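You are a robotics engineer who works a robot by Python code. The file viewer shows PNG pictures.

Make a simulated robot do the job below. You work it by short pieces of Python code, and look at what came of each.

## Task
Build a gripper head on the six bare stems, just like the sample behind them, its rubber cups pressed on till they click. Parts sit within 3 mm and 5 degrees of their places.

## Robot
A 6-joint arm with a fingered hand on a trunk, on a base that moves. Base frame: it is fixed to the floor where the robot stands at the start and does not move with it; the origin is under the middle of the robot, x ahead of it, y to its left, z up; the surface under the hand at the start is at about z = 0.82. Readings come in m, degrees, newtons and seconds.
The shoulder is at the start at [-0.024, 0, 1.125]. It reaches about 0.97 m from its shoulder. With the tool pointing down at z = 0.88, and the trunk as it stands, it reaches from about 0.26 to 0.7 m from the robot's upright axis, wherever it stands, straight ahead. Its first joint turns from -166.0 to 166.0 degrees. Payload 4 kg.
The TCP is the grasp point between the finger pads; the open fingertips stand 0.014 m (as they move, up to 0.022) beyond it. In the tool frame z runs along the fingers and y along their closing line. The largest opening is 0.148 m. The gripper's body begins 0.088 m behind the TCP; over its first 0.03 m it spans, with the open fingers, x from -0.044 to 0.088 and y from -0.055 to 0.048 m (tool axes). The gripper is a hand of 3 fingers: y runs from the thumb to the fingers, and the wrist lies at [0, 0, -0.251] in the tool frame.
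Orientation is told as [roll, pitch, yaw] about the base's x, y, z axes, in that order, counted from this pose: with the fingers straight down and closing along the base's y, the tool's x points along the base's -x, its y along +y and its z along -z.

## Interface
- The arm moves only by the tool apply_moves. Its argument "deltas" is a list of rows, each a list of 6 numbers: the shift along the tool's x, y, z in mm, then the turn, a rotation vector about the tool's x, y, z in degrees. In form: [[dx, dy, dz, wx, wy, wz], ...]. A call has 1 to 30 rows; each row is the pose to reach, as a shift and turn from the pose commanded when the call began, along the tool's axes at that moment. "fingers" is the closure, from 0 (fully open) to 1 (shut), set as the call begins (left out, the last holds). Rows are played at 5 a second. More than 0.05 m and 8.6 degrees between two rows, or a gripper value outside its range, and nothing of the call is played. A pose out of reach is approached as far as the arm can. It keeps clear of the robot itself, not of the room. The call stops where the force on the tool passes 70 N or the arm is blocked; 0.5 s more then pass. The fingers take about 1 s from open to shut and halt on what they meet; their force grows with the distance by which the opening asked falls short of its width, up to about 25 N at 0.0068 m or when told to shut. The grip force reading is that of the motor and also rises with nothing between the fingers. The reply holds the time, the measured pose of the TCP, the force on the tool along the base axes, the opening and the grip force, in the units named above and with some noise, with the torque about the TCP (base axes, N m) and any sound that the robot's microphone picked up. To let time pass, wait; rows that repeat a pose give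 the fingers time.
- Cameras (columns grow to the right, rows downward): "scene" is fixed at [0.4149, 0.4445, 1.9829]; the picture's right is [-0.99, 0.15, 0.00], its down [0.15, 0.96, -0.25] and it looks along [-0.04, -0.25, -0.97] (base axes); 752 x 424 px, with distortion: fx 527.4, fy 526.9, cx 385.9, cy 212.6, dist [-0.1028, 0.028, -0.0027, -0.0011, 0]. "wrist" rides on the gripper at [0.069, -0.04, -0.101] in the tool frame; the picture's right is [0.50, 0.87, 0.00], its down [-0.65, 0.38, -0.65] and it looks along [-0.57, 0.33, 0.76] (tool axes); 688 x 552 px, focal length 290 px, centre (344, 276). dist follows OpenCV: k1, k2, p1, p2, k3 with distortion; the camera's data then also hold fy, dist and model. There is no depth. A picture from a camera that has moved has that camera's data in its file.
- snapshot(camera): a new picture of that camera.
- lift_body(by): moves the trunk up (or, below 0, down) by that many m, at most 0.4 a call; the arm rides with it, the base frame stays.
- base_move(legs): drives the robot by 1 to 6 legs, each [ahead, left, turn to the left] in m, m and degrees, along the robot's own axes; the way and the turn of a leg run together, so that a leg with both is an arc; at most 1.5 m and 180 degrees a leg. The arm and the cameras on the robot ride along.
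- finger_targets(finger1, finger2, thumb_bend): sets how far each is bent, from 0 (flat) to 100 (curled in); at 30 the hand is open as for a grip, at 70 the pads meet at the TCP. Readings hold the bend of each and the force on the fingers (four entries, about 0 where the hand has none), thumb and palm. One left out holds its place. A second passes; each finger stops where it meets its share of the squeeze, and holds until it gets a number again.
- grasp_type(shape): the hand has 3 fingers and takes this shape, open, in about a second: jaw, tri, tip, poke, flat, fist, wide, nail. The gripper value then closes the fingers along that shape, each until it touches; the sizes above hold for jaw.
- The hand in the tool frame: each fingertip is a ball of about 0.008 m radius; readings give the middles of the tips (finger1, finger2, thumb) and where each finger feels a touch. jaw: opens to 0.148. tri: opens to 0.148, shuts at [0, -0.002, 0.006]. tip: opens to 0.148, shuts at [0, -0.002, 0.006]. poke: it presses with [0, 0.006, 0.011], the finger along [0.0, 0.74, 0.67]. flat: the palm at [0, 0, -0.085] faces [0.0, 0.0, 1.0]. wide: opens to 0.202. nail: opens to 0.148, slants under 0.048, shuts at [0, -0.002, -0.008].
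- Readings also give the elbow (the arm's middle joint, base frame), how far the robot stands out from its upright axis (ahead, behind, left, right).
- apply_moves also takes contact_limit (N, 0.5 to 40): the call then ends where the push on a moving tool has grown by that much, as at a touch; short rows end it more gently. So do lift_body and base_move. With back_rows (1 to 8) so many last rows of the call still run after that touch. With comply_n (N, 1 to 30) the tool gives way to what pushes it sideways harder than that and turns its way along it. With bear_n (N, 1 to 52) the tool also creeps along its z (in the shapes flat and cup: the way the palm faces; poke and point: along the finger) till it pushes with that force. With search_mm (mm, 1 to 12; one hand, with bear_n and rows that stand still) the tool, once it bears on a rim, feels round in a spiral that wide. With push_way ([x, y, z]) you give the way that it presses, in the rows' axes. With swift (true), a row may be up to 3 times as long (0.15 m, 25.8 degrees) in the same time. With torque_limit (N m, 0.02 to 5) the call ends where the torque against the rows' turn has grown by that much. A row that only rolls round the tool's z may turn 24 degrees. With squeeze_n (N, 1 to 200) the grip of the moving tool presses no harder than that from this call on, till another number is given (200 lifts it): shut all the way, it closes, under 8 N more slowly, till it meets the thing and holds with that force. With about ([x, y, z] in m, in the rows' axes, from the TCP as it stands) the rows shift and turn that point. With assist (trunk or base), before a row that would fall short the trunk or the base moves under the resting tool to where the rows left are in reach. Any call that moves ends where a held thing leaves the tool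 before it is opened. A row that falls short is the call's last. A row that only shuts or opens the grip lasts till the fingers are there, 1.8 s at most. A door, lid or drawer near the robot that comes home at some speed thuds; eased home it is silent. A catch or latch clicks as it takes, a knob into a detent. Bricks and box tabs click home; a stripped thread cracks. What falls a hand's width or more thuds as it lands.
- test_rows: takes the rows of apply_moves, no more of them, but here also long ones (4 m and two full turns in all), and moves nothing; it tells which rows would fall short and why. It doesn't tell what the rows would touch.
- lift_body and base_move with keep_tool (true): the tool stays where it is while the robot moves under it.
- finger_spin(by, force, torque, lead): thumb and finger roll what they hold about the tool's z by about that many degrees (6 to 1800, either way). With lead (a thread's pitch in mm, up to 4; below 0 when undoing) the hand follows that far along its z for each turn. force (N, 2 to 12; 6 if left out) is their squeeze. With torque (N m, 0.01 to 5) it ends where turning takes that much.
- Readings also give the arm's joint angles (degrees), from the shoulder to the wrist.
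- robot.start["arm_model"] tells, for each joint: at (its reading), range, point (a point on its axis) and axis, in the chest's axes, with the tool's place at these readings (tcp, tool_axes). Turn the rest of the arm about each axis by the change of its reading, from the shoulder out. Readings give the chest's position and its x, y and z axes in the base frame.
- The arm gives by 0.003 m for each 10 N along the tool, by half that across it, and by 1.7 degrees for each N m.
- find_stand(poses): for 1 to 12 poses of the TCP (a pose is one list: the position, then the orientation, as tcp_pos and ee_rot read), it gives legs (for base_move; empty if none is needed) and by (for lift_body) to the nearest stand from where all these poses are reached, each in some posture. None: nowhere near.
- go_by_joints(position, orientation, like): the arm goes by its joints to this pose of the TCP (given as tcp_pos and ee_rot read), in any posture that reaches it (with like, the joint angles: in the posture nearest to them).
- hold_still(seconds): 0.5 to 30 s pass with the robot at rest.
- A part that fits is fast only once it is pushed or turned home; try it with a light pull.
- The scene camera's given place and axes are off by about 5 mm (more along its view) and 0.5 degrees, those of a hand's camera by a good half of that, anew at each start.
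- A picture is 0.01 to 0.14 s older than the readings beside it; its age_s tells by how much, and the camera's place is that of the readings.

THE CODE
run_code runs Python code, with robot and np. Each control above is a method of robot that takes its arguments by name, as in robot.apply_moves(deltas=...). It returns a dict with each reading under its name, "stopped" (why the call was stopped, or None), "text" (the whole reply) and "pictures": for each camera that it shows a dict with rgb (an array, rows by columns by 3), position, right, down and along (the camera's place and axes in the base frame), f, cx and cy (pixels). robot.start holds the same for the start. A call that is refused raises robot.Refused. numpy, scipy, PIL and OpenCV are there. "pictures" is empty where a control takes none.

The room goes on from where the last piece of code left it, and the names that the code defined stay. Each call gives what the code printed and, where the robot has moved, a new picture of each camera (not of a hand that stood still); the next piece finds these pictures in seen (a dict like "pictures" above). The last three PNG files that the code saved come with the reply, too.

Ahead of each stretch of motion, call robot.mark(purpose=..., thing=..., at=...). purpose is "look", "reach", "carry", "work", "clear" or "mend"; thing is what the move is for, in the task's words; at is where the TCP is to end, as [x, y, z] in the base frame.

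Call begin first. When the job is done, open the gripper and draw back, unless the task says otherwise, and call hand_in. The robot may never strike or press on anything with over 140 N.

Request:
begin()

```text
The code runs in /workdir/runs/start0.
time_s: 0.0
tcp_pos: [0.3446, 0.2522, 1.2463]
ee_rot: [0.0, 0.1, -0.1]
ft_force: [0.1, 0.6, -0.4]
wrist_torque: [0.0, -0.01, -0.03]
finger_gap: 0.1479
grip_force: 0.1
shape: jaw
bend: [30.0, 30.0, 30.0]
finger forces: [0.0, 0.0, 0.0, 0.0, 0.1, 0.0]
fingertips: [[0.071, 0.0412, 0.0062], [-0.0705, 0.0409, 0.006], [0.0, -0.0826, 0.0064]]
joint angles: [-38.6, 3.3, 0.0, 85.4, -4.8, 85.3, -51.2]
elbow: [0.0703, 0.0392, 1.4888]
trunk travel left (down, up): [-0.275, 0.042]
robot x, y, heading: [0.0014, 0.0039, -0.1]
stands out: [0.427, 0.278, 0.337, 0.26]
chest position: [-0.0543, 0.0005, 1.1307]
chest axes: [[0.9912, 0.0, -0.1322], [0.0, 1.0, 0.0], [0.1322, 0.0, 0.9912]]
at 0 s; pictures: scene, wrist
```

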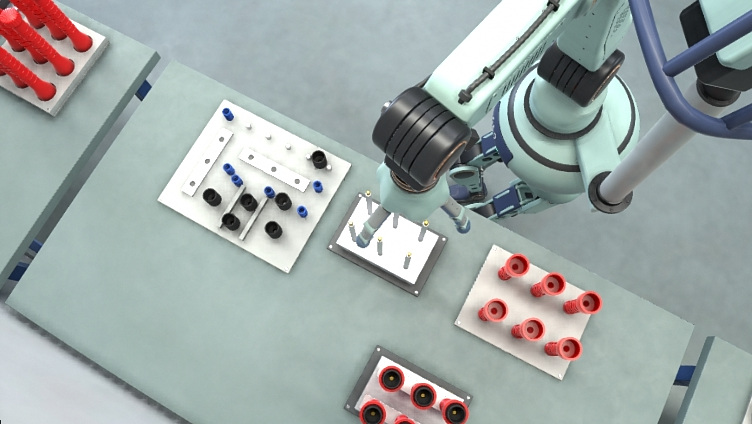

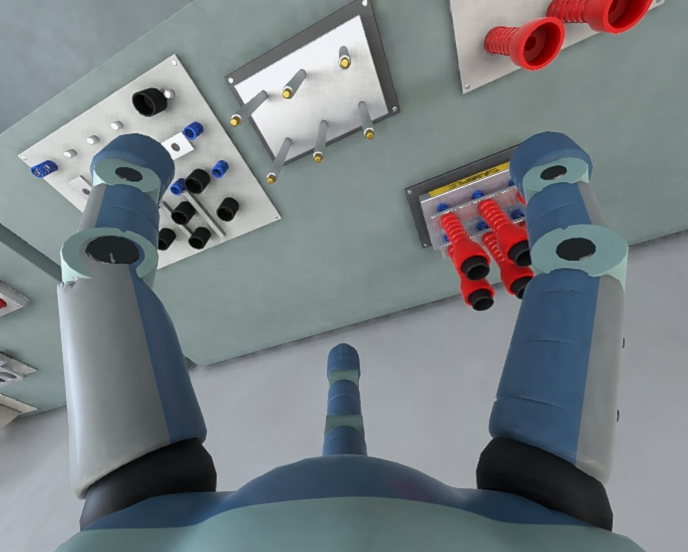

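```python
import numpy as np, cv2
from PIL import Image
print(robot.start.keys())
for k,v in robot.start.items():
    if k not in ('pictures','text'): print(k, v)
P=robot.start['pictures']
for n,p in P.items():
    print(n,{k:(v if k!='rgb' else v.shape) for k,v in p.items()})
def crop(img,x0,y0,x1,y1,s,name):
    im=Image.fromarray(img[y0:y1,x0:x1]).resize(((x1-x0)*s,(y1-y0)*s),Image.BICUBIC); im.save(name)
crop(P['scene']['rgb'],150,90,360,280,6,'a.png')
crop(P['scene']['rgb'],320,170,620,424,4,'b.png')
crop(P['wrist']['rgb'],390,130,590,330,6,'c.png')
```

```text
dict_keys(['stopped', 'text', 'time_s', 'tcp_pos', 'ee_rot', 'ft_force', 'wrist_torque', 'finger_gap', 'grip_force', 'shape', 'bend', 'finger forces', 'fingertips', 'joint angles', 'elbow', 'trunk travel left (down, up)', 'robot x, y, heading', 'stands out', 'chest position', 'chest axes', 'pictures', 'arm_model'])
stopped None
time_s 0.0
tcp_pos [0.3446, 0.2522, 1.2463]
ee_rot [0.0, 0.1, -0.1]
ft_force [0.1, 0.6, -0.4]
wrist_torque [0.0, -0.01, -0.03]
finger_gap 0.1479
grip_force 0.1
shape jaw
bend [30.0, 30.0, 30.0]
finger forces [0.0, 0.0, 0.0, 0.0, 0.1, 0.0]
fingertips [[0.071, 0.0412, 0.0062], [-0.0705, 0.0409, 0.006], [0.0, -0.0826, 0.0064]]
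joint angles [-38.6, 3.3, 0.0, 85.4, -4.8, 85.3, -51.2]
elbow [0.0703, 0.0392, 1.4888]
trunk travel left (down, up) [-0.275, 0.042]
robot x, y, heading [0.0014, 0.0039, -0.1]
stands out [0.427, 0.278, 0.337, 0.26]
chest position [-0.0543, 0.0005, 1.1307]
chest axes [[0.9912, 0.0, -0.1322], [0.0, 1.0, 0.0], [0.1322, 0.0, 0.9912]]
arm_model {'at': [-38.59, 3.33, 0.0, 85.44, -4.77, 85.26, -51.25], 'range': [[-164.0, 164.0], [-84.0, 118.0], [0.0, 0.0], [2.0, 147.0], [-164.0, 164.0], [-115.0, 115.0], [-172.0, 172.0]], 'point': [[0.03, 0.0, -0.1675], [0.03, 0.0, 0.0], [0.0351, 0.0041, 0.1121], [0.0767, 0.0372, 0.3716], [0.1624, 0.1057, 0.4119], [0.3461, 0.2522, 0.417], [0.3554, 0.2522, 0.3476]], 'axis': [[0.0, 0.0, -1.0], [-0.6238, 0.7816, 0.0], [0.0, 0.0, 0.0], [-0.6238, 0.7816, 0.0], [0.7814, 0.6236, 0.0215], [-0.6202, 0.78, -0.0832], [0.133, 0.0, -0.9911]], 'slides': [False, False, False, False, False, False, False], 'tcp': [0.3794, 0.2523, 0.1685], 'tool_axes': [[-0.9911, 0.0002, -0.133], [0.0002, 1.0, 0.0001], [0.133, 0.0, -0.9911]]}
scene {'position': array([0.4149, 0.4445, 1.9829]), 'right': array([-0.9886,  0.1508,  0.    ]), 'down': array([ 0.1458,  0.9561, -0.2542]), 'along': array([-0.0383, -0.2513, -0.9672]), 'f': 527.4, 'cx': 385.9, 'cy': 212.6, 'fy': 526.9, 'dist': array([-0.1028,  0.028 , -0.0027, -0.0011,  0.    ]), 'model': 'radial', 'age_s': 0.104, 'rgb': (424, 752, 3)}
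wrist {'position': array([0.2748, 0.2128, 1.3474]), 'right': array([-0.5   ,  0.866 ,  0.0015]), 'down': array([0.6549, 0.377 , 0.6549]), 'along': array([ 0.5667,  0.3284, -0.7556]), 'f': 289.6, 'cx': 344.0, 'cy': 276.0, 'age_s': 0.034, 'rgb': (552, 688, 3)}
at 0 s; pictures: a.png, b.png, c.png
```

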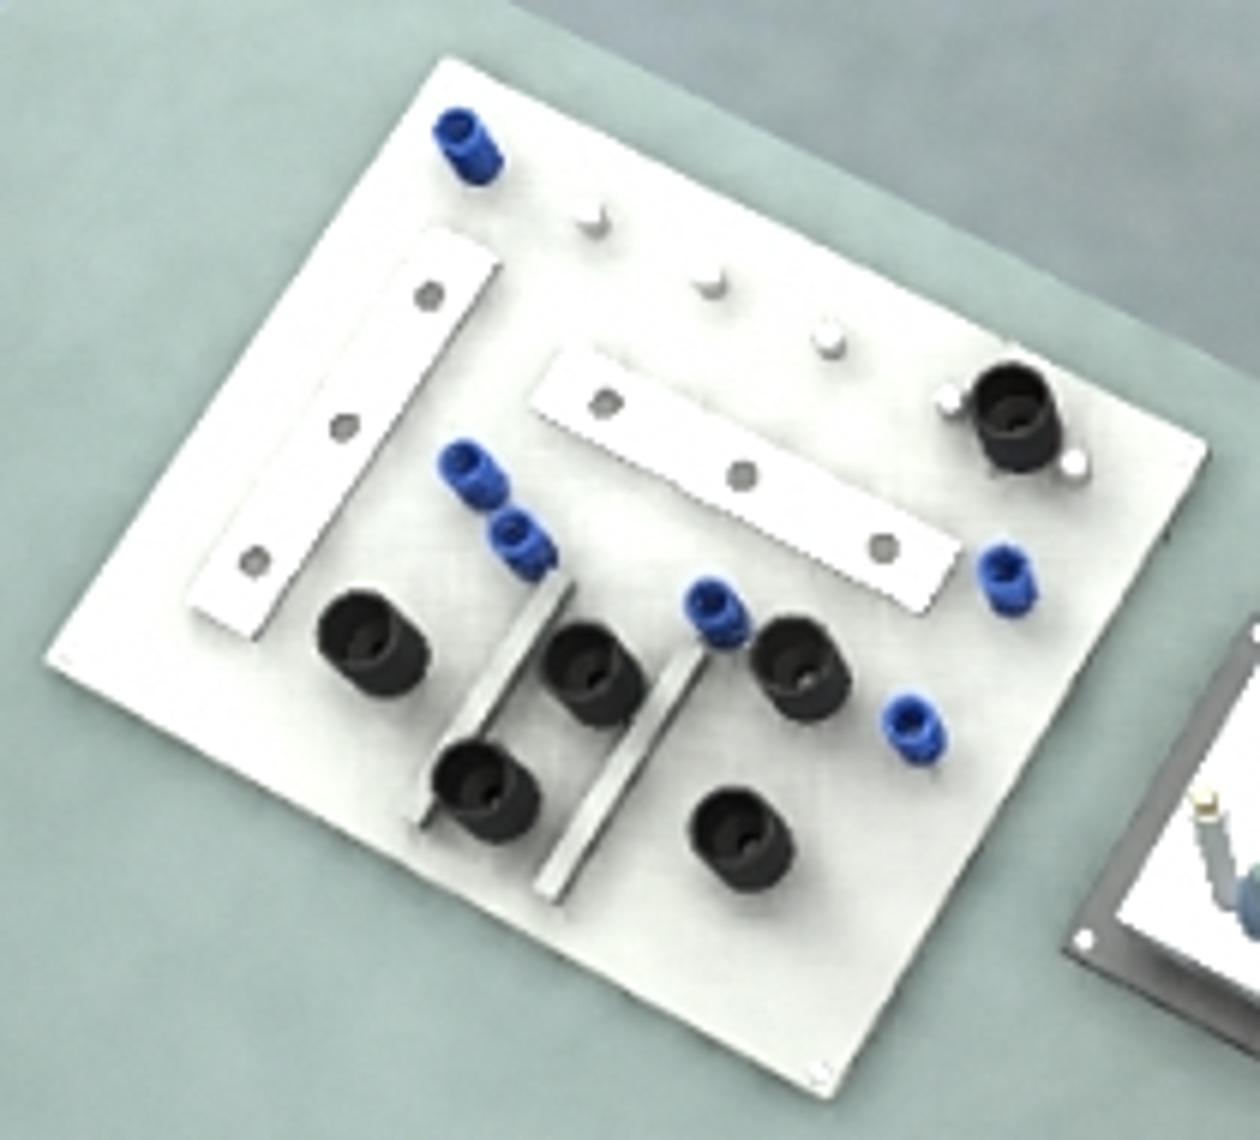

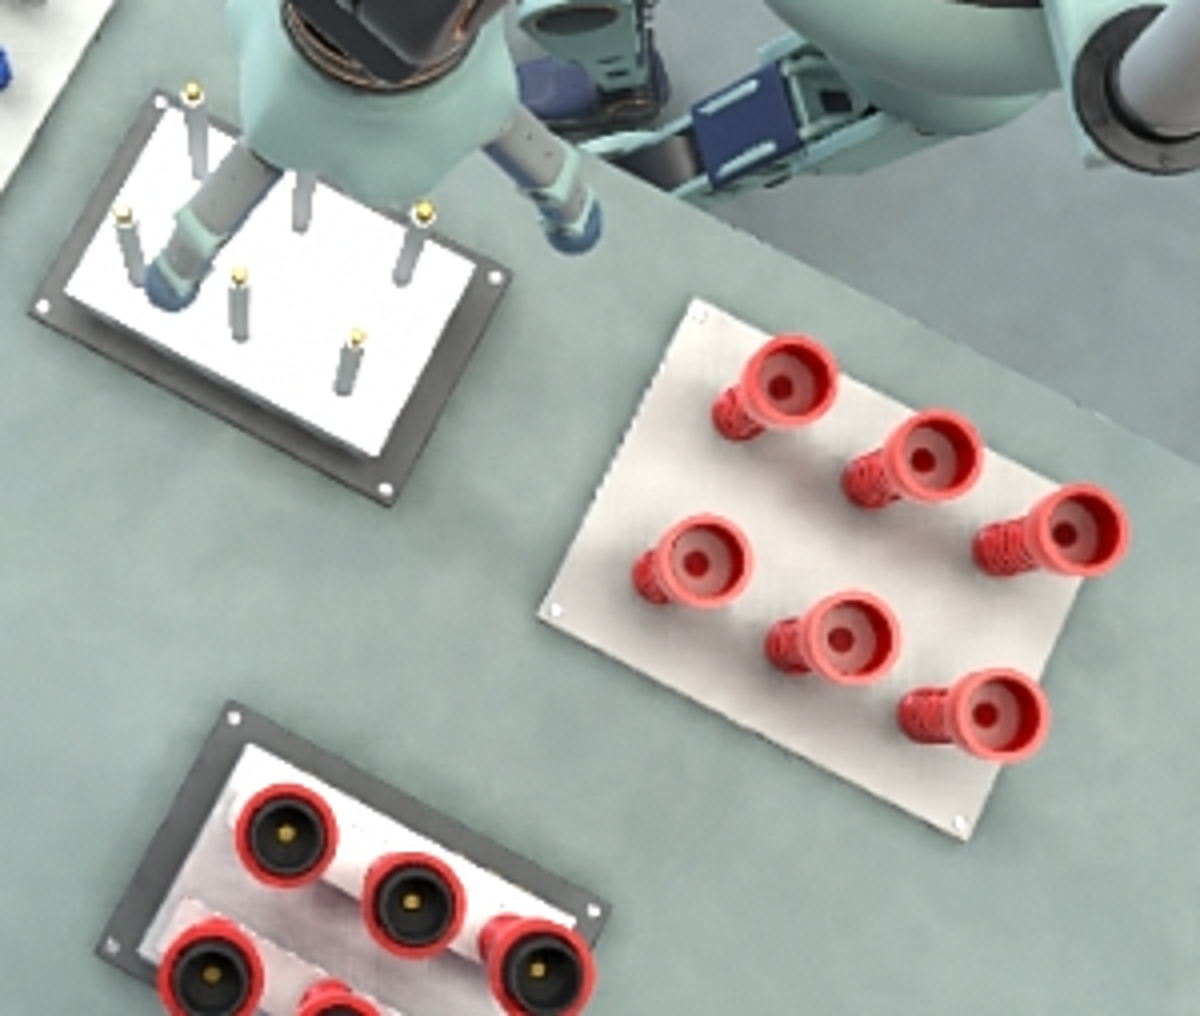

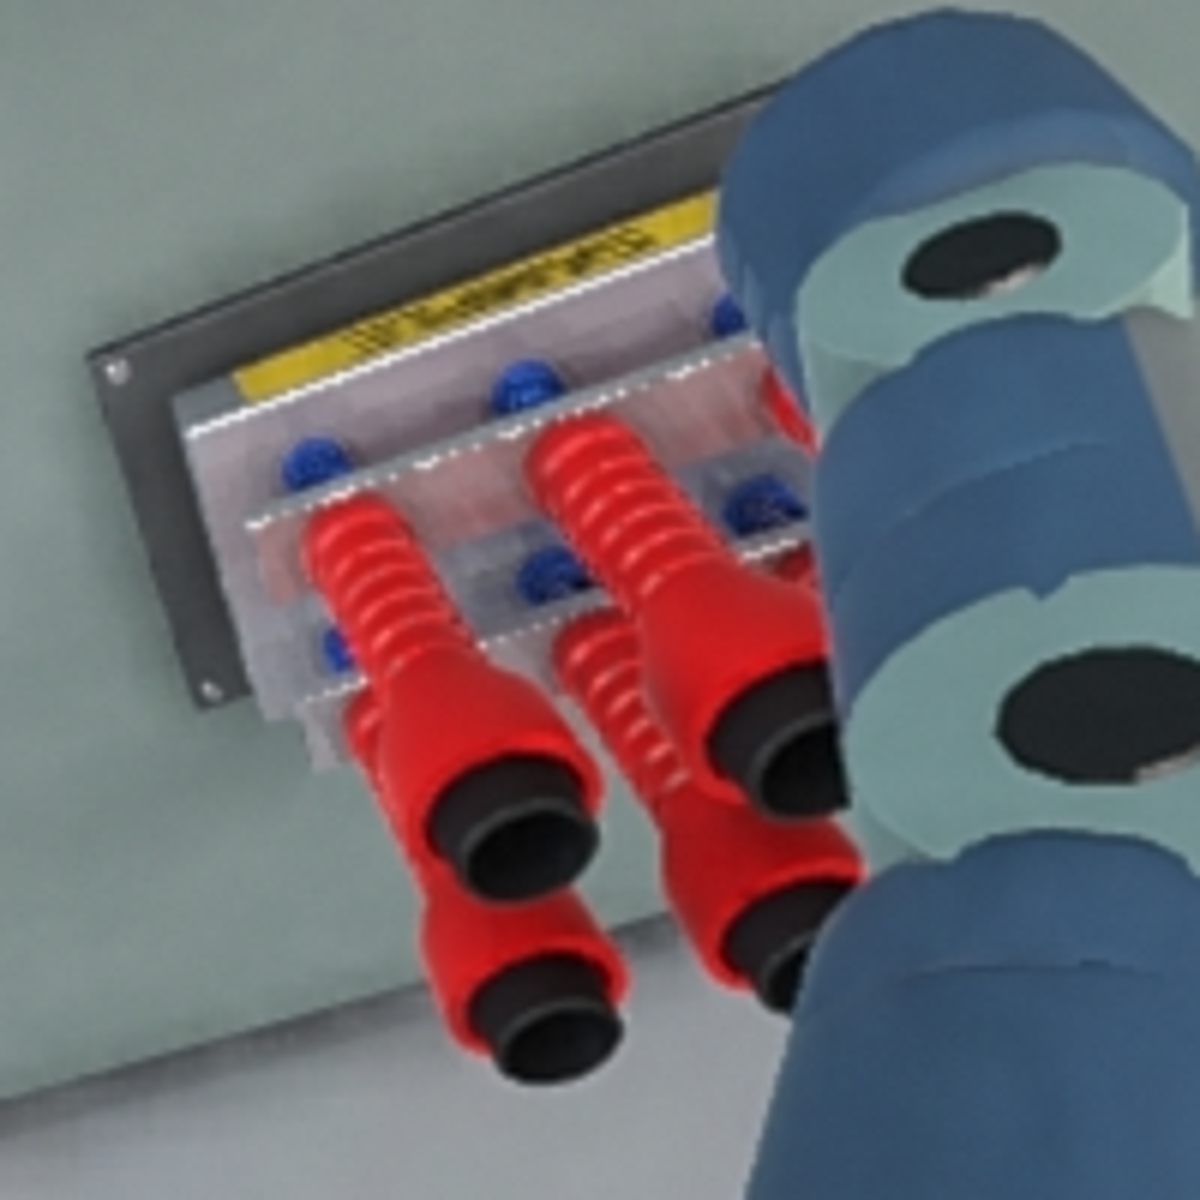

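```python
crop(P['wrist']['rgb'],10,40,300,280,4,'a.png')
crop(P['wrist']['rgb'],210,0,420,200,6,'b.png')
crop(P['wrist']['rgb'],440,0,688,110,5,'c.png')
print(robot.start['text'])
print([m for m in dir(robot) if not m.startswith('_')])
```

```text
time_s: 0.0
tcp_pos: [0.3446, 0.2522, 1.2463]
ee_rot: [0.0, 0.1, -0.1]
ft_force: [0.1, 0.6, -0.4]
wrist_torque: [0.0, -0.01, -0.03]
finger_gap: 0.1479
grip_force: 0.1
shape: jaw
bend: [30.0, 30.0, 30.0]
finger forces: [0.0, 0.0, 0.0, 0.0, 0.1, 0.0]
fingertips: [[0.071, 0.0412, 0.0062], [-0.0705, 0.0409, 0.006], [0.0, -0.0826, 0.0064]]
joint angles: [-38.6, 3.3, 0.0, 85.4, -4.8, 85.3, -51.2]
elbow: [0.0703, 0.0392, 1.4888]
trunk travel left (down, up): [-0.275, 0.042]
robot x, y, heading: [0.0014, 0.0039, -0.1]
stands out: [0.427, 0.278, 0.337, 0.26]
chest position: [-0.0543, 0.0005, 1.1307]
chest axes: [[0.9912, 0.0, -0.1322], [0.0, 1.0, 0.0], [0.1322, 0.0, 0.9912]]
['Refused', 'start']
at 0 s; pictures: a.png, b.png, c.png
```

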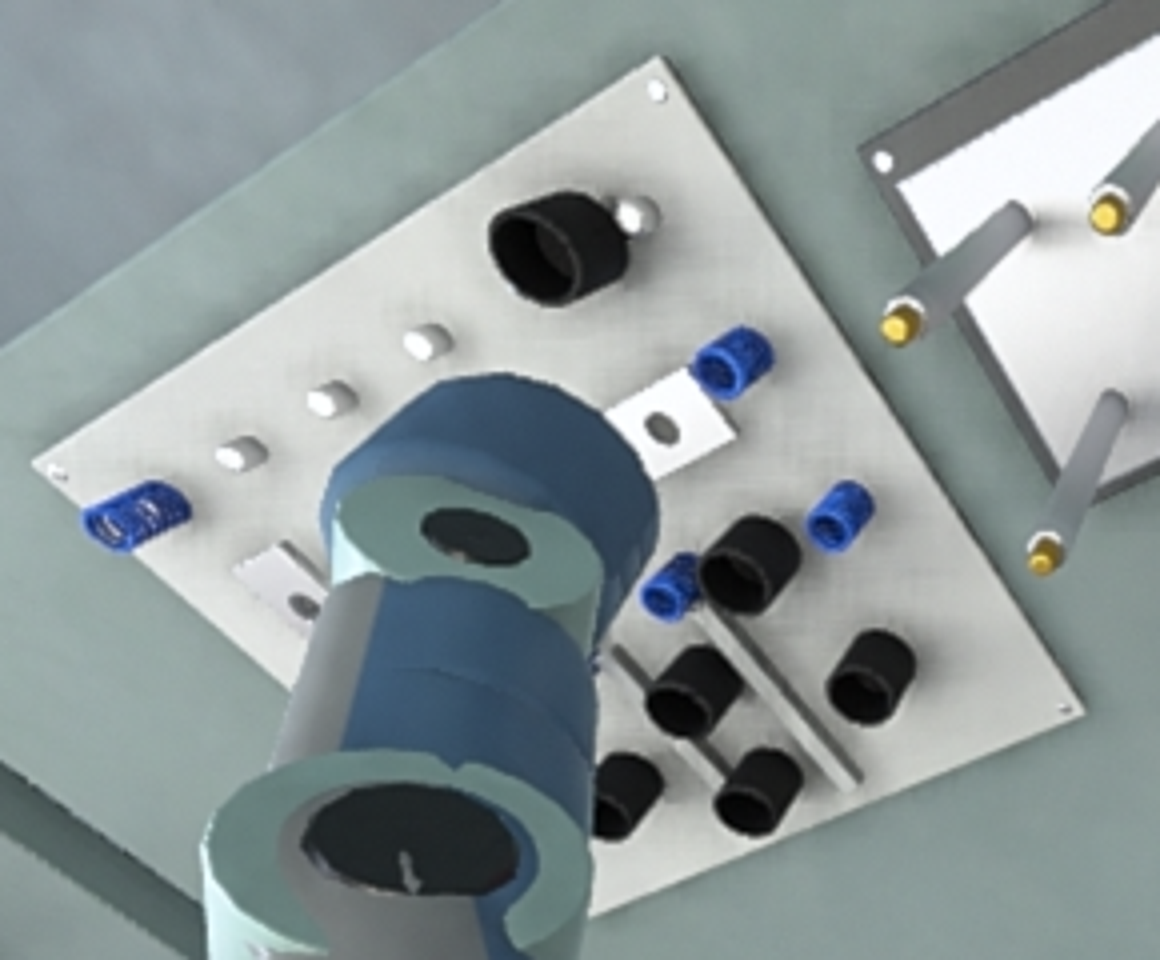

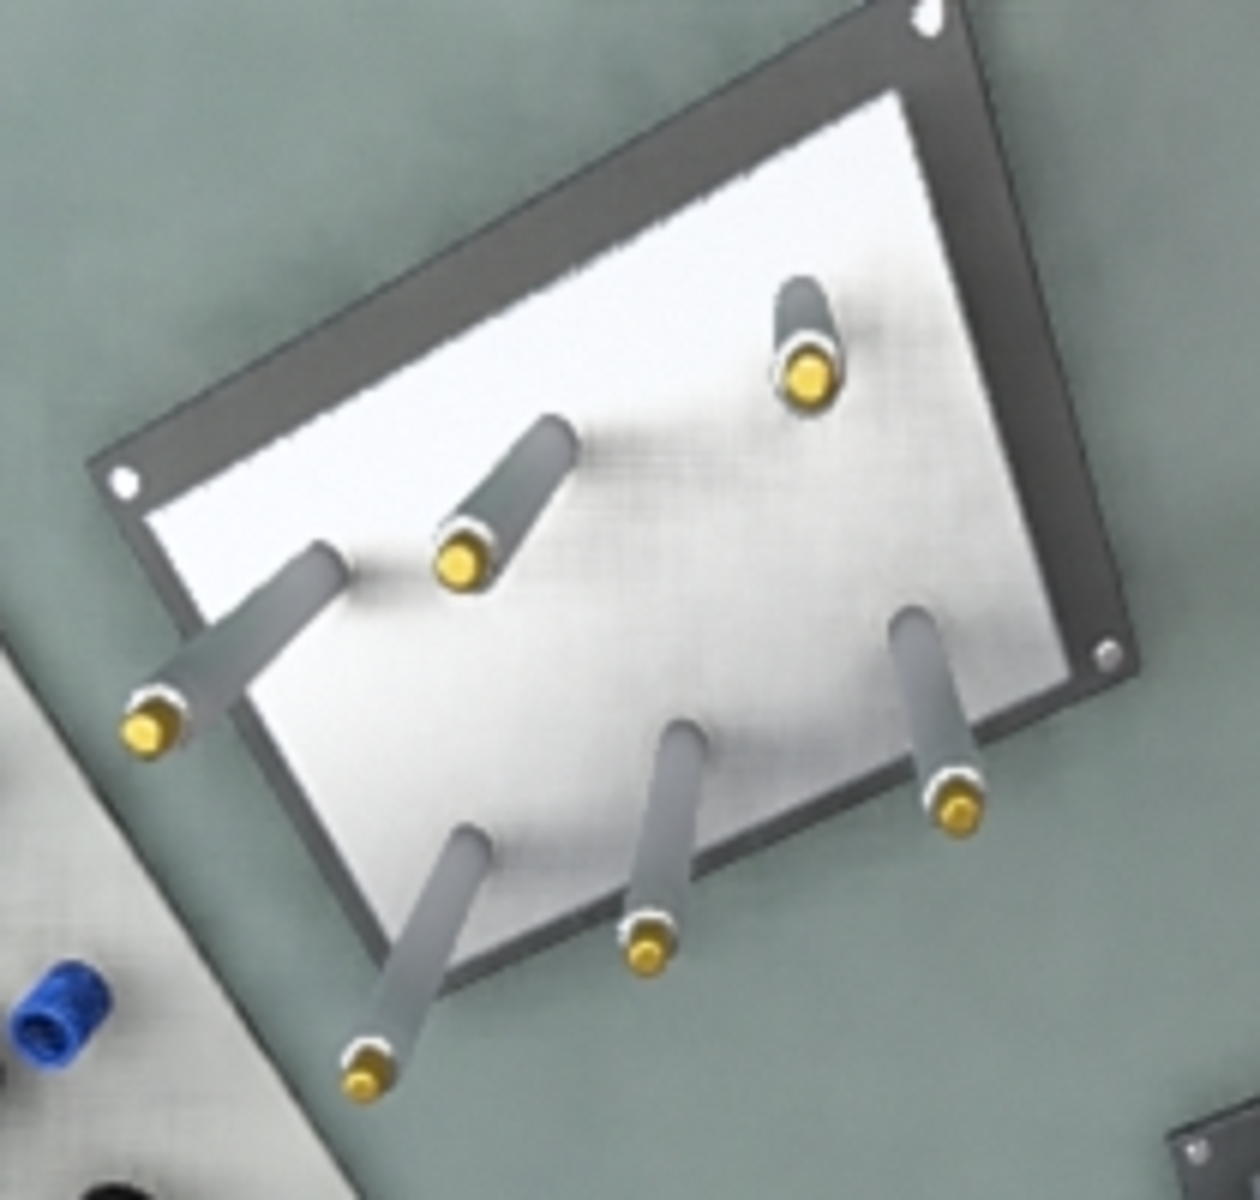

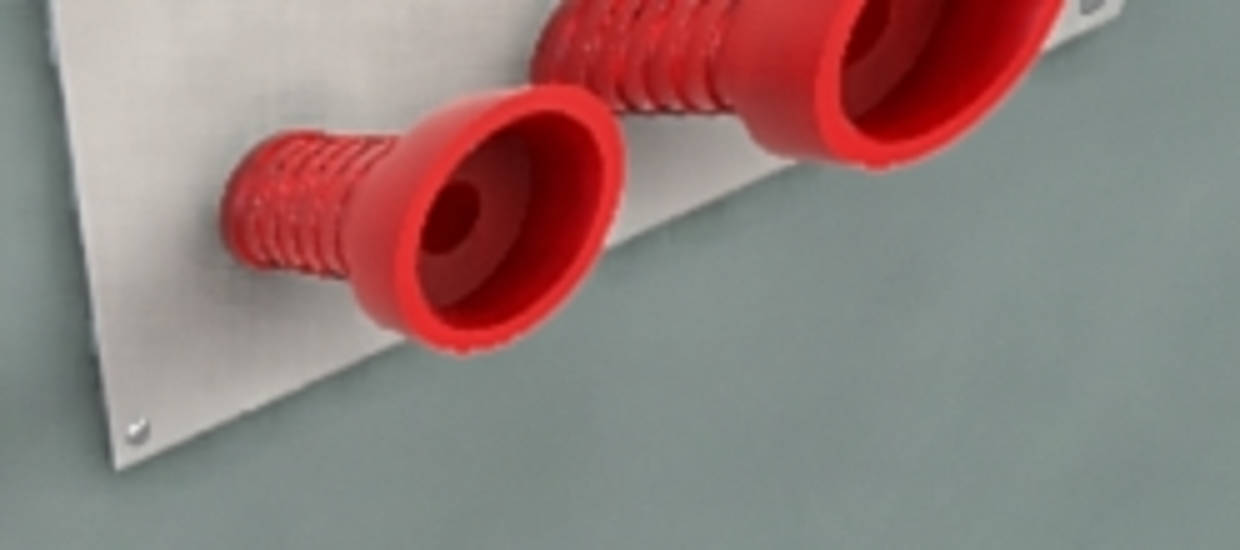

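```python
from scipy.spatial.transform import Rotation as Rot
from scipy.optimize import least_squares
def camR(c): return np.array([c['right'],c['down'],c['along']],float)
def ray(c,u,v):
    if 'dist' in c:
        K=np.array([[c['f'],0,c['cx']],[0,c['fy'],c['cy']],[0,0,1]])
        xy=cv2.undistortPointsIter(np.array([[[u,v]]],float),K,np.array(c['dist'],float),None,None,(cv2.TERM_CRITERIA_COUNT|cv2.TERM_CRITERIA_EPS,50,1e-9))[0,0]
    else: xy=np.array([(u-c['cx'])/c['f'],(v-c['cy'])/c['f']])
    d=camR(c).T@np.array([xy[0],xy[1],1.]); return np.array(c['position'],float),d/np.linalg.norm(d)
def proj(c,p):
    p=np.atleast_2d(np.array(p,float))
    q=(p-np.array(c['position']))@camR(c).T
    x=q[:,0]/q[:,2]; y=q[:,1]/q[:,2]
    if 'dist' in c:
        k1,k2,p1,p2,k3=c['dist']; r2=x*x+y*y; f=1+k1*r2+k2*r2*r2+k3*r2**3
        x,y=x*f+2*p1*x*y+p2*(r2+2*x*x), y*f+p1*(r2+2*y*y)+2*p2*x*y
    out=np.stack([x*c['f']+c['cx'],y*c.get('fy',c['f'])+c['cy']],1)
    return out[0] if len(out)==1 else out
def onz(c,u,v,z):
    o,d=ray(c,u,v); return o+d*(z-o[2])/d[2]
def tri(obs):
    A=np.zeros((3,3));b=np.zeros(3);rs=[]
    for c,u,v in obs:
        o,d=ray(c,u,v);M=np.eye(3)-np.outer(d,d);A+=M;b+=M@o;rs.append((o,M))
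    p=np.linalg.solve(A,b); return p,[round(1000*np.linalg.norm(M@(p-o)),1) for o,M in rs]
np.set_printoptions(precision=4,suppress=True,linewidth=160)
S0=P['scene'];W0=P['wrist']
def cc(x0,y0,s): return lambda u,v:(x0+(u+.5)/s-.5,y0+(v+.5)/s-.5)
sa=cc(150,90,6); sb=cc(320,170,4); wa=cc(10,40,4); wb=cc(210,0,6); wc=cc(440,0,5); ws=cc(390,130,6)
pairs={
'stem top A1':(sb(192,93),wb(146,735)),
'stem top A3':(sb(425,211),wb(810,380)),
'stem top B1':(sb(123,214),wb(362,1085)),
'stem top B2':(sb(239,274),wb(646,957)),
'stem top B3':(sb(358,336),wb(959,815)),
'plate c A3':(sb(476,265),wb(896,90)),
'plate c B3':(sb(376,457),wb(1071,679)),
'base screw A1':(sb(160,102),wb(124,482)),
'base screw A3':(sb(495,277),wb(928,17)),
'base screw B3':(sb(385,489),wb(1107,654)),
'tray c1':(sa(1210,443),wa(660,56)),
'tray c2':(sa(830,1100),wa(1085,713)),
'tray c3':(sa(446,55),wa(31,463)),
'bar1 hole':(sa(884,548),wa(662,429)),
'bar2 hole':(sa(429,296),wa(304,606)),
'blue1 top':(sa(456,130),wa(108,528)),
'blue2 top':(sa(1003,567),wa(720,375)),
'blue3 top':(sa(909,717),wa(828,529)),
'cup1 top':(sa(1012,400),wa(535,260)),
'cup top':(sa(733,826),wa(862,691)),
'peg':(sa(827,340),wa(420,343)),
'rail end':(sa(547,888),wa(850,785)),
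'red top':(sb(705,561),wc(510,219)),
'red tray c':(sb(538,615),wc(117,469)),
'sample cup':(sb(286,834),ws(532,851)),
'sample cup2':(sb(211,975),ws(557,1040)),
'sample screw':(sb(233,718),ws(117,371)),
}
for k,(a,b) in pairs.items():
    p,e=tri([(S0,*a),(W0,*b)]); print(k,p,e)
```

```text
stem top A1 [0.4044 0.147  1.    ] [np.float64(2.6), np.float64(2.6)]
stem top A3 [0.301  0.2248 1.0115] [np.float64(4.1), np.float64(4.1)]
stem top B1 [0.4449 0.2038 1.0054] [np.float64(3.2), np.float64(3.2)]
stem top B2 [0.3935 0.2418 1.0081] [np.float64(4.0), np.float64(4.0)]
stem top B3 [0.3422 0.2796 1.0123] [np.float64(4.1), np.float64(4.1)]
plate c A3 [0.2604 0.223  0.8568] [np.float64(4.2), np.float64(4.2)]
plate c B3 [0.3316 0.3189 0.8566] [np.float64(4.3), np.float64(4.3)]
base screw A1 [0.4217 0.0884 0.7993] [np.float64(2.5), np.float64(2.5)]
base screw A3 [0.2456 0.2239 0.8191] [np.float64(4.5), np.float64(4.5)]
base screw B3 [0.3265 0.3326 0.8166] [np.float64(4.6), np.float64(4.6)]
tray c1 [0.4313 0.0054 0.7948] [np.float64(2.1), np.float64(2.1)]
tray c2 [0.6048 0.2486 0.8126] [np.float64(3.3), np.float64(3.3)]
tray c3 [ 0.7191 -0.205   0.8139] [np.float64(0.6), np.float64(0.6)]
bar1 hole [0.5619 0.0365 0.8165] [np.float64(1.6), np.float64(1.6)]
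bar2 hole [ 0.7311 -0.0963  0.82  ] [np.float64(0.7), np.float64(0.7)]
blue1 top [ 0.7084 -0.1532  0.8474] [np.float64(0.2), np.float64(0.2)]
blue2 top [0.5146 0.0609 0.8422] [np.float64(2.5), np.float64(2.5)]
blue3 top [0.5559 0.1146 0.8435] [np.float64(2.7), np.float64(2.7)]
cup1 top [ 0.503  -0.0034  0.8507] [np.float64(1.4), np.float64(1.4)]
cup top [0.6241 0.1486 0.8491] [np.float64(3.5), np.float64(3.5)]
peg [ 0.5751 -0.0544  0.8176] [np.float64(0.0), np.float64(0.0)]
rail end [0.7014 0.155  0.823 ] [np.float64(3.3), np.float64(3.3)]
red top [0.1872 0.4025 0.9526] [np.float64(4.9), np.float64(4.9)]
red tray c [0.2557 0.4125 0.8221] [np.float64(4.3), np.float64(4.3)]
sample cup [0.408  0.4957 1.0456] [np.float64(5.8), np.float64(5.8)]
sample cup2 [0.4488 0.5488 1.0451] [np.float64(5.4), np.float64(5.4)]
sample screw [0.4274 0.443  0.8138] [np.float64(5.0), np.float64(5.0)]
at 0 s; pictures: none, as the robot has not moved
```

```python
import time
r=robot.snapshot(camera='scene'); print(r.keys()); print(r['text'])
ZT=0.818
for k,(u,v) in {'edge1':(175,60),'edge2':(695,325),'edge3':(5,303)}.items(): print(k,onz(S0,u,v,0.815))
sc_blue=[(456,130),(462,459),(511,531),(708,599),(909,717),(1003,567)]
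sc_cup=[(1012,400),(356,629),(581,659),(470,776),(791,655),(733,826)]
sc_b1=[(605,402),(741,475),(884,548)]; sc_b2=[(429,296),(343,427),(254,561)]
sc_red=[(790,380),(934,455),(1081,530),(705,561),(851,637),(1001,714)]
for nm,L,z,f in [('blue',sc_blue,0.85,sa),('cup',sc_cup,0.853,sa),('b1',sc_b1,0.825,sa),('b2',sc_b2,0.825,sa),('red',sc_red,0.952,sb)]:
    for a in L:
        p=onz(S0,*f(*a),z); print(nm,p,'r',round(np.hypot(*p[:2]),3))
for pose in ([0.775,-0.04,0.83,0,0,0],[0.708,-0.153,0.84,0,0,0],[0.71,0.1,0.84,0,0,0]):
    print(robot.find_stand(poses=[pose])['text'])
print(robot.find_stand(poses=[[0.775,-0.04,0.83,0,0,0],[0.775,-0.04,1.0,0,0,0],[0.708,-0.153,0.84,0,0,0],[0.3,0.22,1.17,0,0,0],[0.05,0.5,0.95,0,0,0],[0.05,0.5,1.17,0,0,0]]))
```

```text
dict_keys(['stopped', 'text', 'taken', 'pictures'])
taken
edge1 [ 0.8371 -0.3349  0.815 ]
edge2 [-0.2813  0.507   0.815 ]
edge3 [1.2682 0.224  0.815 ]
blue [ 0.7077 -0.1521  0.85  ] r 0.724
blue [ 0.7147 -0.0138  0.85  ] r 0.715
blue [0.6981 0.0181 0.85  ] r 0.698
blue [0.6259 0.0565 0.85  ] r 0.628
blue [0.5558 0.1137 0.85  ] r 0.567
blue [0.5142 0.0609 0.85  ] r 0.518
cup [ 0.5028 -0.0039  0.853 ] r 0.503
cup [0.759 0.049 0.853] r 0.761
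cup [0.675  0.0737 0.853 ] r 0.679
cup [0.7201 0.1126 0.853 ] r 0.729
cup [0.5965 0.0841 0.853 ] r 0.602
cup [0.6244 0.1462 0.853 ] r 0.641
b1 [ 0.6634 -0.0389  0.825 ] r 0.665
b1 [ 0.6131 -0.0004  0.825 ] r 0.613
b1 [0.561  0.0378 0.825 ] r 0.562
b2 [ 0.7297 -0.0947  0.825 ] r 0.736
b2 [ 0.7674 -0.0446  0.825 ] r 0.769
b2 [0.8058 0.0054 0.825 ] r 0.806
red [0.1325 0.3219 0.952 ] r 0.348
red [0.0689 0.3701 0.952 ] r 0.376
red [0.0038 0.4185 0.952 ] r 0.419
red [0.1921 0.4027 0.952 ] r 0.446
red [0.1286 0.4502 0.952 ] r 0.468
red [0.0635 0.4986 0.952 ] r 0.503
legs: [[0.225, -0.075, 0.0]]
by: 0.0
legs: [[0.225, -0.075, 0.0]]
by: 0.0
legs: [[0.225, -0.075, 0.0]]
by: 0.0
{'stopped': None, 'text': 'legs: [[0.225, 0.0, 0.0], [0.0, 0.0, 60.0]]\nby: 0.0', 'legs': [[0.225, 0.0, 0.0], [0.0, 0.0, 60.0]], 'by': 0.0, 'pictures': {}}
at 0 s; pictures: scene, wrist
```

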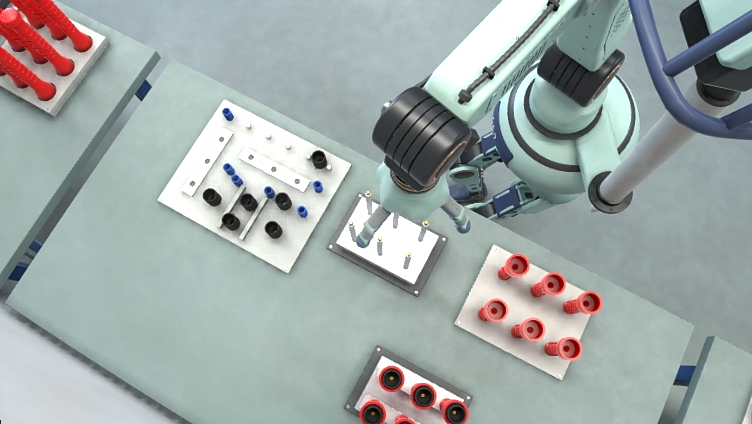

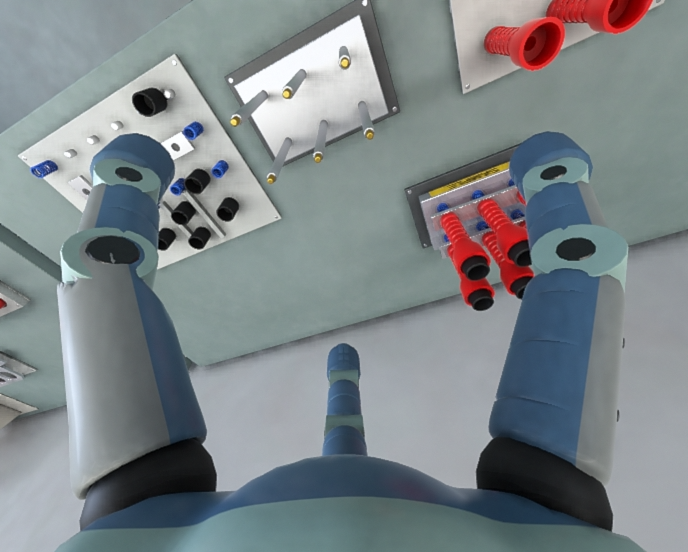

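```python
AM=robot.start['arm_model']
R0=np.diag([-1.,1,-1])
def Rof(ee): return Rot.from_euler('xyz',ee,degrees=True).as_matrix()@R0
def Ryaw(y): return Rof([0,0,y])
def eeof(R): return Rot.from_matrix(R@R0.T).as_euler('xyz',degrees=True)
JI=[0,1,3,4,5,6]
def fk(q,chest_p,chest_R):
    Rr=np.eye(3);t=np.zeros(3)
    for i,qi in zip(JI,q):
        a=np.array(AM['axis'][i]);a=a/np.linalg.norm(a);p=np.array(AM['point'][i])
        Ri=Rot.from_rotvec(a*np.radians(qi-AM['at'][i])).as_matrix()
        t=t+Rr@(p-Ri@p);Rr=Rr@Ri
    p=Rr@np.array(AM['tcp'])+t;R=Rr@np.array(AM['tool_axes']).T
    return chest_p+chest_R@p,chest_R@R
cp0=np.array(robot.start['chest position']);cR0=np.array(robot.start['chest axes']).T
q0=[AM['at'][i] for i in JI]
print(fk(q0,cp0,cR0))
lo=np.array([AM['range'][i][0] for i in JI]);hi=np.array([AM['range'][i][1] for i in JI])
def ik(p,R,cp,cR,qi=None):
    d=np.array(p)-cp; az=np.degrees(np.arctan2(d[1],d[0]))
    if qi is None:
        y=eeof(R)[2]; q6=(-51.25+(az-38.6)-y+180)%360-180
        qi=np.clip([-az,30,80,0,70,q6],lo+1,hi-1)
    def f(q):
        pp,RR=fk(q,cp,cR);return np.r_[(pp-p)*1000,Rot.from_matrix(RR@R.T).as_rotvec()*300]
    s=least_squares(f,qi,bounds=(lo,hi));return s.x,np.linalg.norm(s.fun)
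U=np.array([0.7988,-0.6014,0]);V=np.array([0.6014,0.7988,0])
pts={'bar2':[0.767,-0.045,0.83],'cup2':[0.759,0.049,0.84],'cup2up':[0.759,0.049,1.0],'blue1':[0.708,-0.152,0.84],'red3':[0.0038,0.4185,0.94],'red6':[0.0635,0.4986,0.94],'red6up':[0.0635,0.4986,1.12],'A2':[0.353,0.186,0.95],'A2up':[0.353,0.186,1.18],'B3':[0.342,0.28,1.18],'cup1':[0.503,0,0.84]}
for sh in (0.15,0.19,0.23):
    print('shift',sh)
    for k,p in pts.items():
        q,e=ik(np.array(p),Ryaw(0),cp0+U*sh,cR0);print('  ',k,np.round(q,0),round(e,1))
```

```text
(array([0.344 , 0.2528, 1.2476]), array([[-1.    ,  0.0002,  0.0008],
       [ 0.0002,  1.    ,  0.    ],
       [-0.0008,  0.0001, -1.    ]]))
shift 0.15
   bar2 [ -4.  60.  55.  -1.  58. -86.] 0.0
   cup2 [-12.  60.  53.  -2.  60. -77.] 0.0
   cup2up [-12.  49.  48.  -2.  76. -77.] 0.0
   blue1 [  6.  50.  75.   1.  47. -96.] 0.0
   red3 [-101.   37.  100.  -11.   45.   19.] 0.0
   red6 [-94.  45.  82.  -9.  54.  10.] 0.0
   red6up [-96.  35.  69.  -8.  77.   8.] 0.0
   A2 [-48.  14. 128. -10.  34. -33.] 0.0
   A2up [-52.  -5. 108.  -6.  72. -36.] 0.0
   B3 [-61.   6.  96.  -7.  74. -27.] 0.0
   cup1 [-12.  30. 121.  -5.  21. -73.] 0.0
shift 0.19
   bar2 [ -6.  55.  66.  -1.  51. -83.] 0.0
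   cup2 [-14.  56.  63.  -2.  54. -74.] 0.0
   cup2up [-15.  44.  59.  -2.  70. -74.] 0.0
   blue1 [  4.  45.  85.   1.  42. -94.] 0.0
   red3 [-104.   41.   93.  -10.   48.   21.] 0.0
   red6 [-97.  49.  75.  -9.  57.  12.] 0.0
   red6up [-99.  41.  60.  -8.  81.  10.] 0.0
   A2 [-54.  14. 128. -11.  34. -26.] 0.0
   A2up [-59.  -5. 108.  -7.  72. -30.] 0.0
   B3 [-66.   7.  95.  -7.  75. -22.] 0.0
   cup1 [-17.  29. 126.  -7.  18. -67.] 0.0
shift 0.23
   bar2 [ -9.  51.  75.  -2.  46. -80.] 0.0
   cup2 [-17.  52.  71.  -3.  50. -71.] 0.0
   cup2up [-18.  39.  68.  -3.  66. -71.] 0.0
   blue1 [  1.  42.  93.   0.  37. -92.] 0.0
   red3 [-106.   45.   85.   -9.   52.   22.] 0.0
   red6 [-99.  54.  66.  -9.  62.  13.] 0.0
   red6up [-101.   47.   48.   -7.   86.   12.] 0.0
   A2 [-61.  15. 128. -12.  34. -20.] 0.0
   A2up [-65.  -4. 108.  -7.  72. -23.] 0.0
   B3 [-71.   9.  94.  -7.  75. -17.] 0.0
   cup1 [-22.  27. 130. -11.  15. -58.] 0.0
at 0 s; pictures: none, as the robot has not moved
```

```python
VIEWS=[]   # wrist views with readings
def keep(r,tag):
    if r.get('pictures',{}).get('wrist') is not None:
        VIEWS.append(dict(tag=tag,cam=r['pictures']['wrist'],p=np.array(r['tcp_pos']),ee=np.array(r['ee_rot'])))
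keep(robot.start,'start')
robot.mark(purpose='reach',thing='first blue spring',at=[0.487,0.141,1.246])
r=robot.base_move(legs=[[0.142,-0.111,0]])
print(r['text']); print(r['pictures'].keys())
keep(r,'base')
LAST=r
```

```text
time_s: 2.1
tcp_pos: [0.4837, 0.142, 1.2461]
ee_rot: [0.0, 0.1, -0.1]
ft_force: [0.4, -0.4, -0.6]
wrist_torque: [-0.04, 0.0, 0.01]
finger_gap: 0.1479
grip_force: 0.0
shape: jaw
bend: [30.0, 30.0, 30.0]
finger forces: [0.1, 0.0, 0.0, 0.1, 0.1, 0.1]
fingertips: [[0.071, 0.0412, 0.0062], [-0.0705, 0.0409, 0.006], [0.0, -0.0826, 0.0064]]
joint angles: [-38.6, 3.3, 0.0, 85.4, -4.8, 85.3, -51.3]
elbow: [0.2129, -0.0734, 1.4906]
trunk travel left (down, up): [-0.275, 0.042]
robot x, y, heading: [0.1423, -0.11, -0.0]
stands out: [0.427, 0.278, 0.337, 0.26]
chest position: [0.0859, -0.1114, 1.1294]
chest axes: [[0.9912, 0.0, -0.132], [0.0, 1.0, -0.0002], [0.132, 0.0002, 0.9912]]
dict_keys([])
at 2 s; pictures: scene, wrist
```

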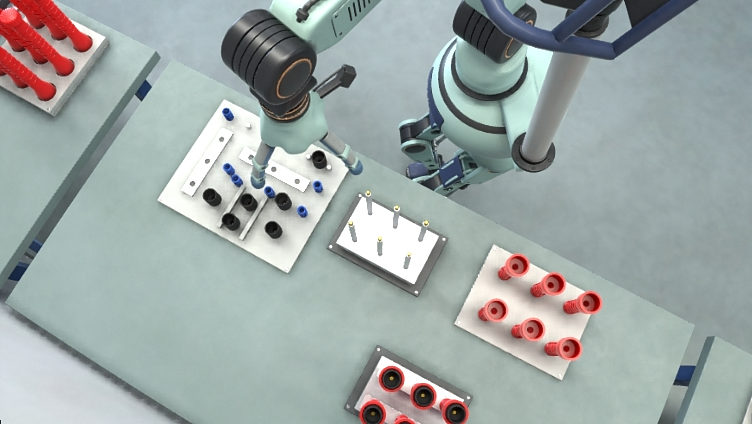

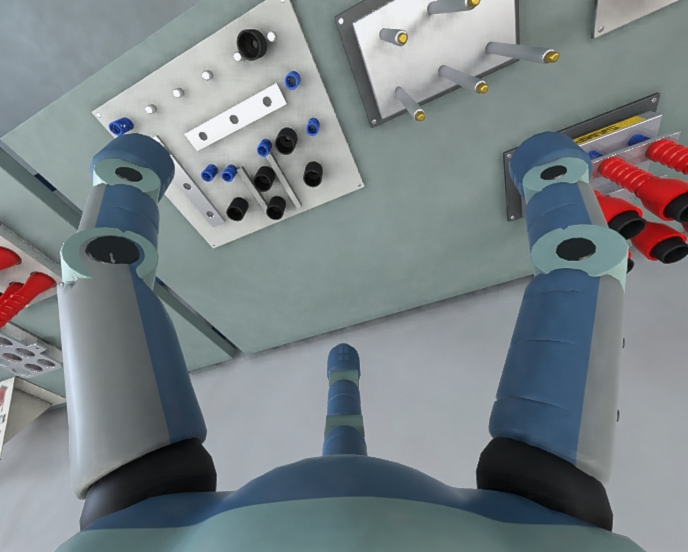

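```python
W1=seen['wrist'];S1=seen['scene']
print({k:v for k,v in W1.items() if k!='rgb'})
VIEWS.append(dict(tag='base',cam=W1,p=np.array(r['tcp_pos']),ee=np.array(r['ee_rot'])))
crop(W1['rgb'],85,0,375,255,4,'a.png')
crop(W1['rgb'],325,0,575,135,5,'b.png')
crop(W1['rgb'],560,80,688,280,6,'c.png')
for i in range(3):
    s=robot.snapshot(camera='wrist')['pictures']['wrist'];print(s['position'],s['along'],s['right'])
```

```text
{'position': array([0.4151, 0.1036, 1.3479]), 'right': array([-0.499 ,  0.8666,  0.0002]), 'down': array([0.6552, 0.3771, 0.6547]), 'along': array([ 0.5673,  0.3268, -0.7559]), 'f': 289.6, 'cx': 344.0, 'cy': 276.0, 'age_s': 0.041}
[0.4151 0.1036 1.3479] [ 0.5673  0.3268 -0.7559] [-0.499   0.8666  0.0002]
[0.4151 0.1036 1.3479] [ 0.5673  0.3268 -0.7559] [-0.499   0.8666  0.0002]
[0.4151 0.1036 1.3479] [ 0.5673  0.3268 -0.7559] [-0.499   0.8666  0.0002]
at 2 s; pictures: a.png, b.png, c.png
```

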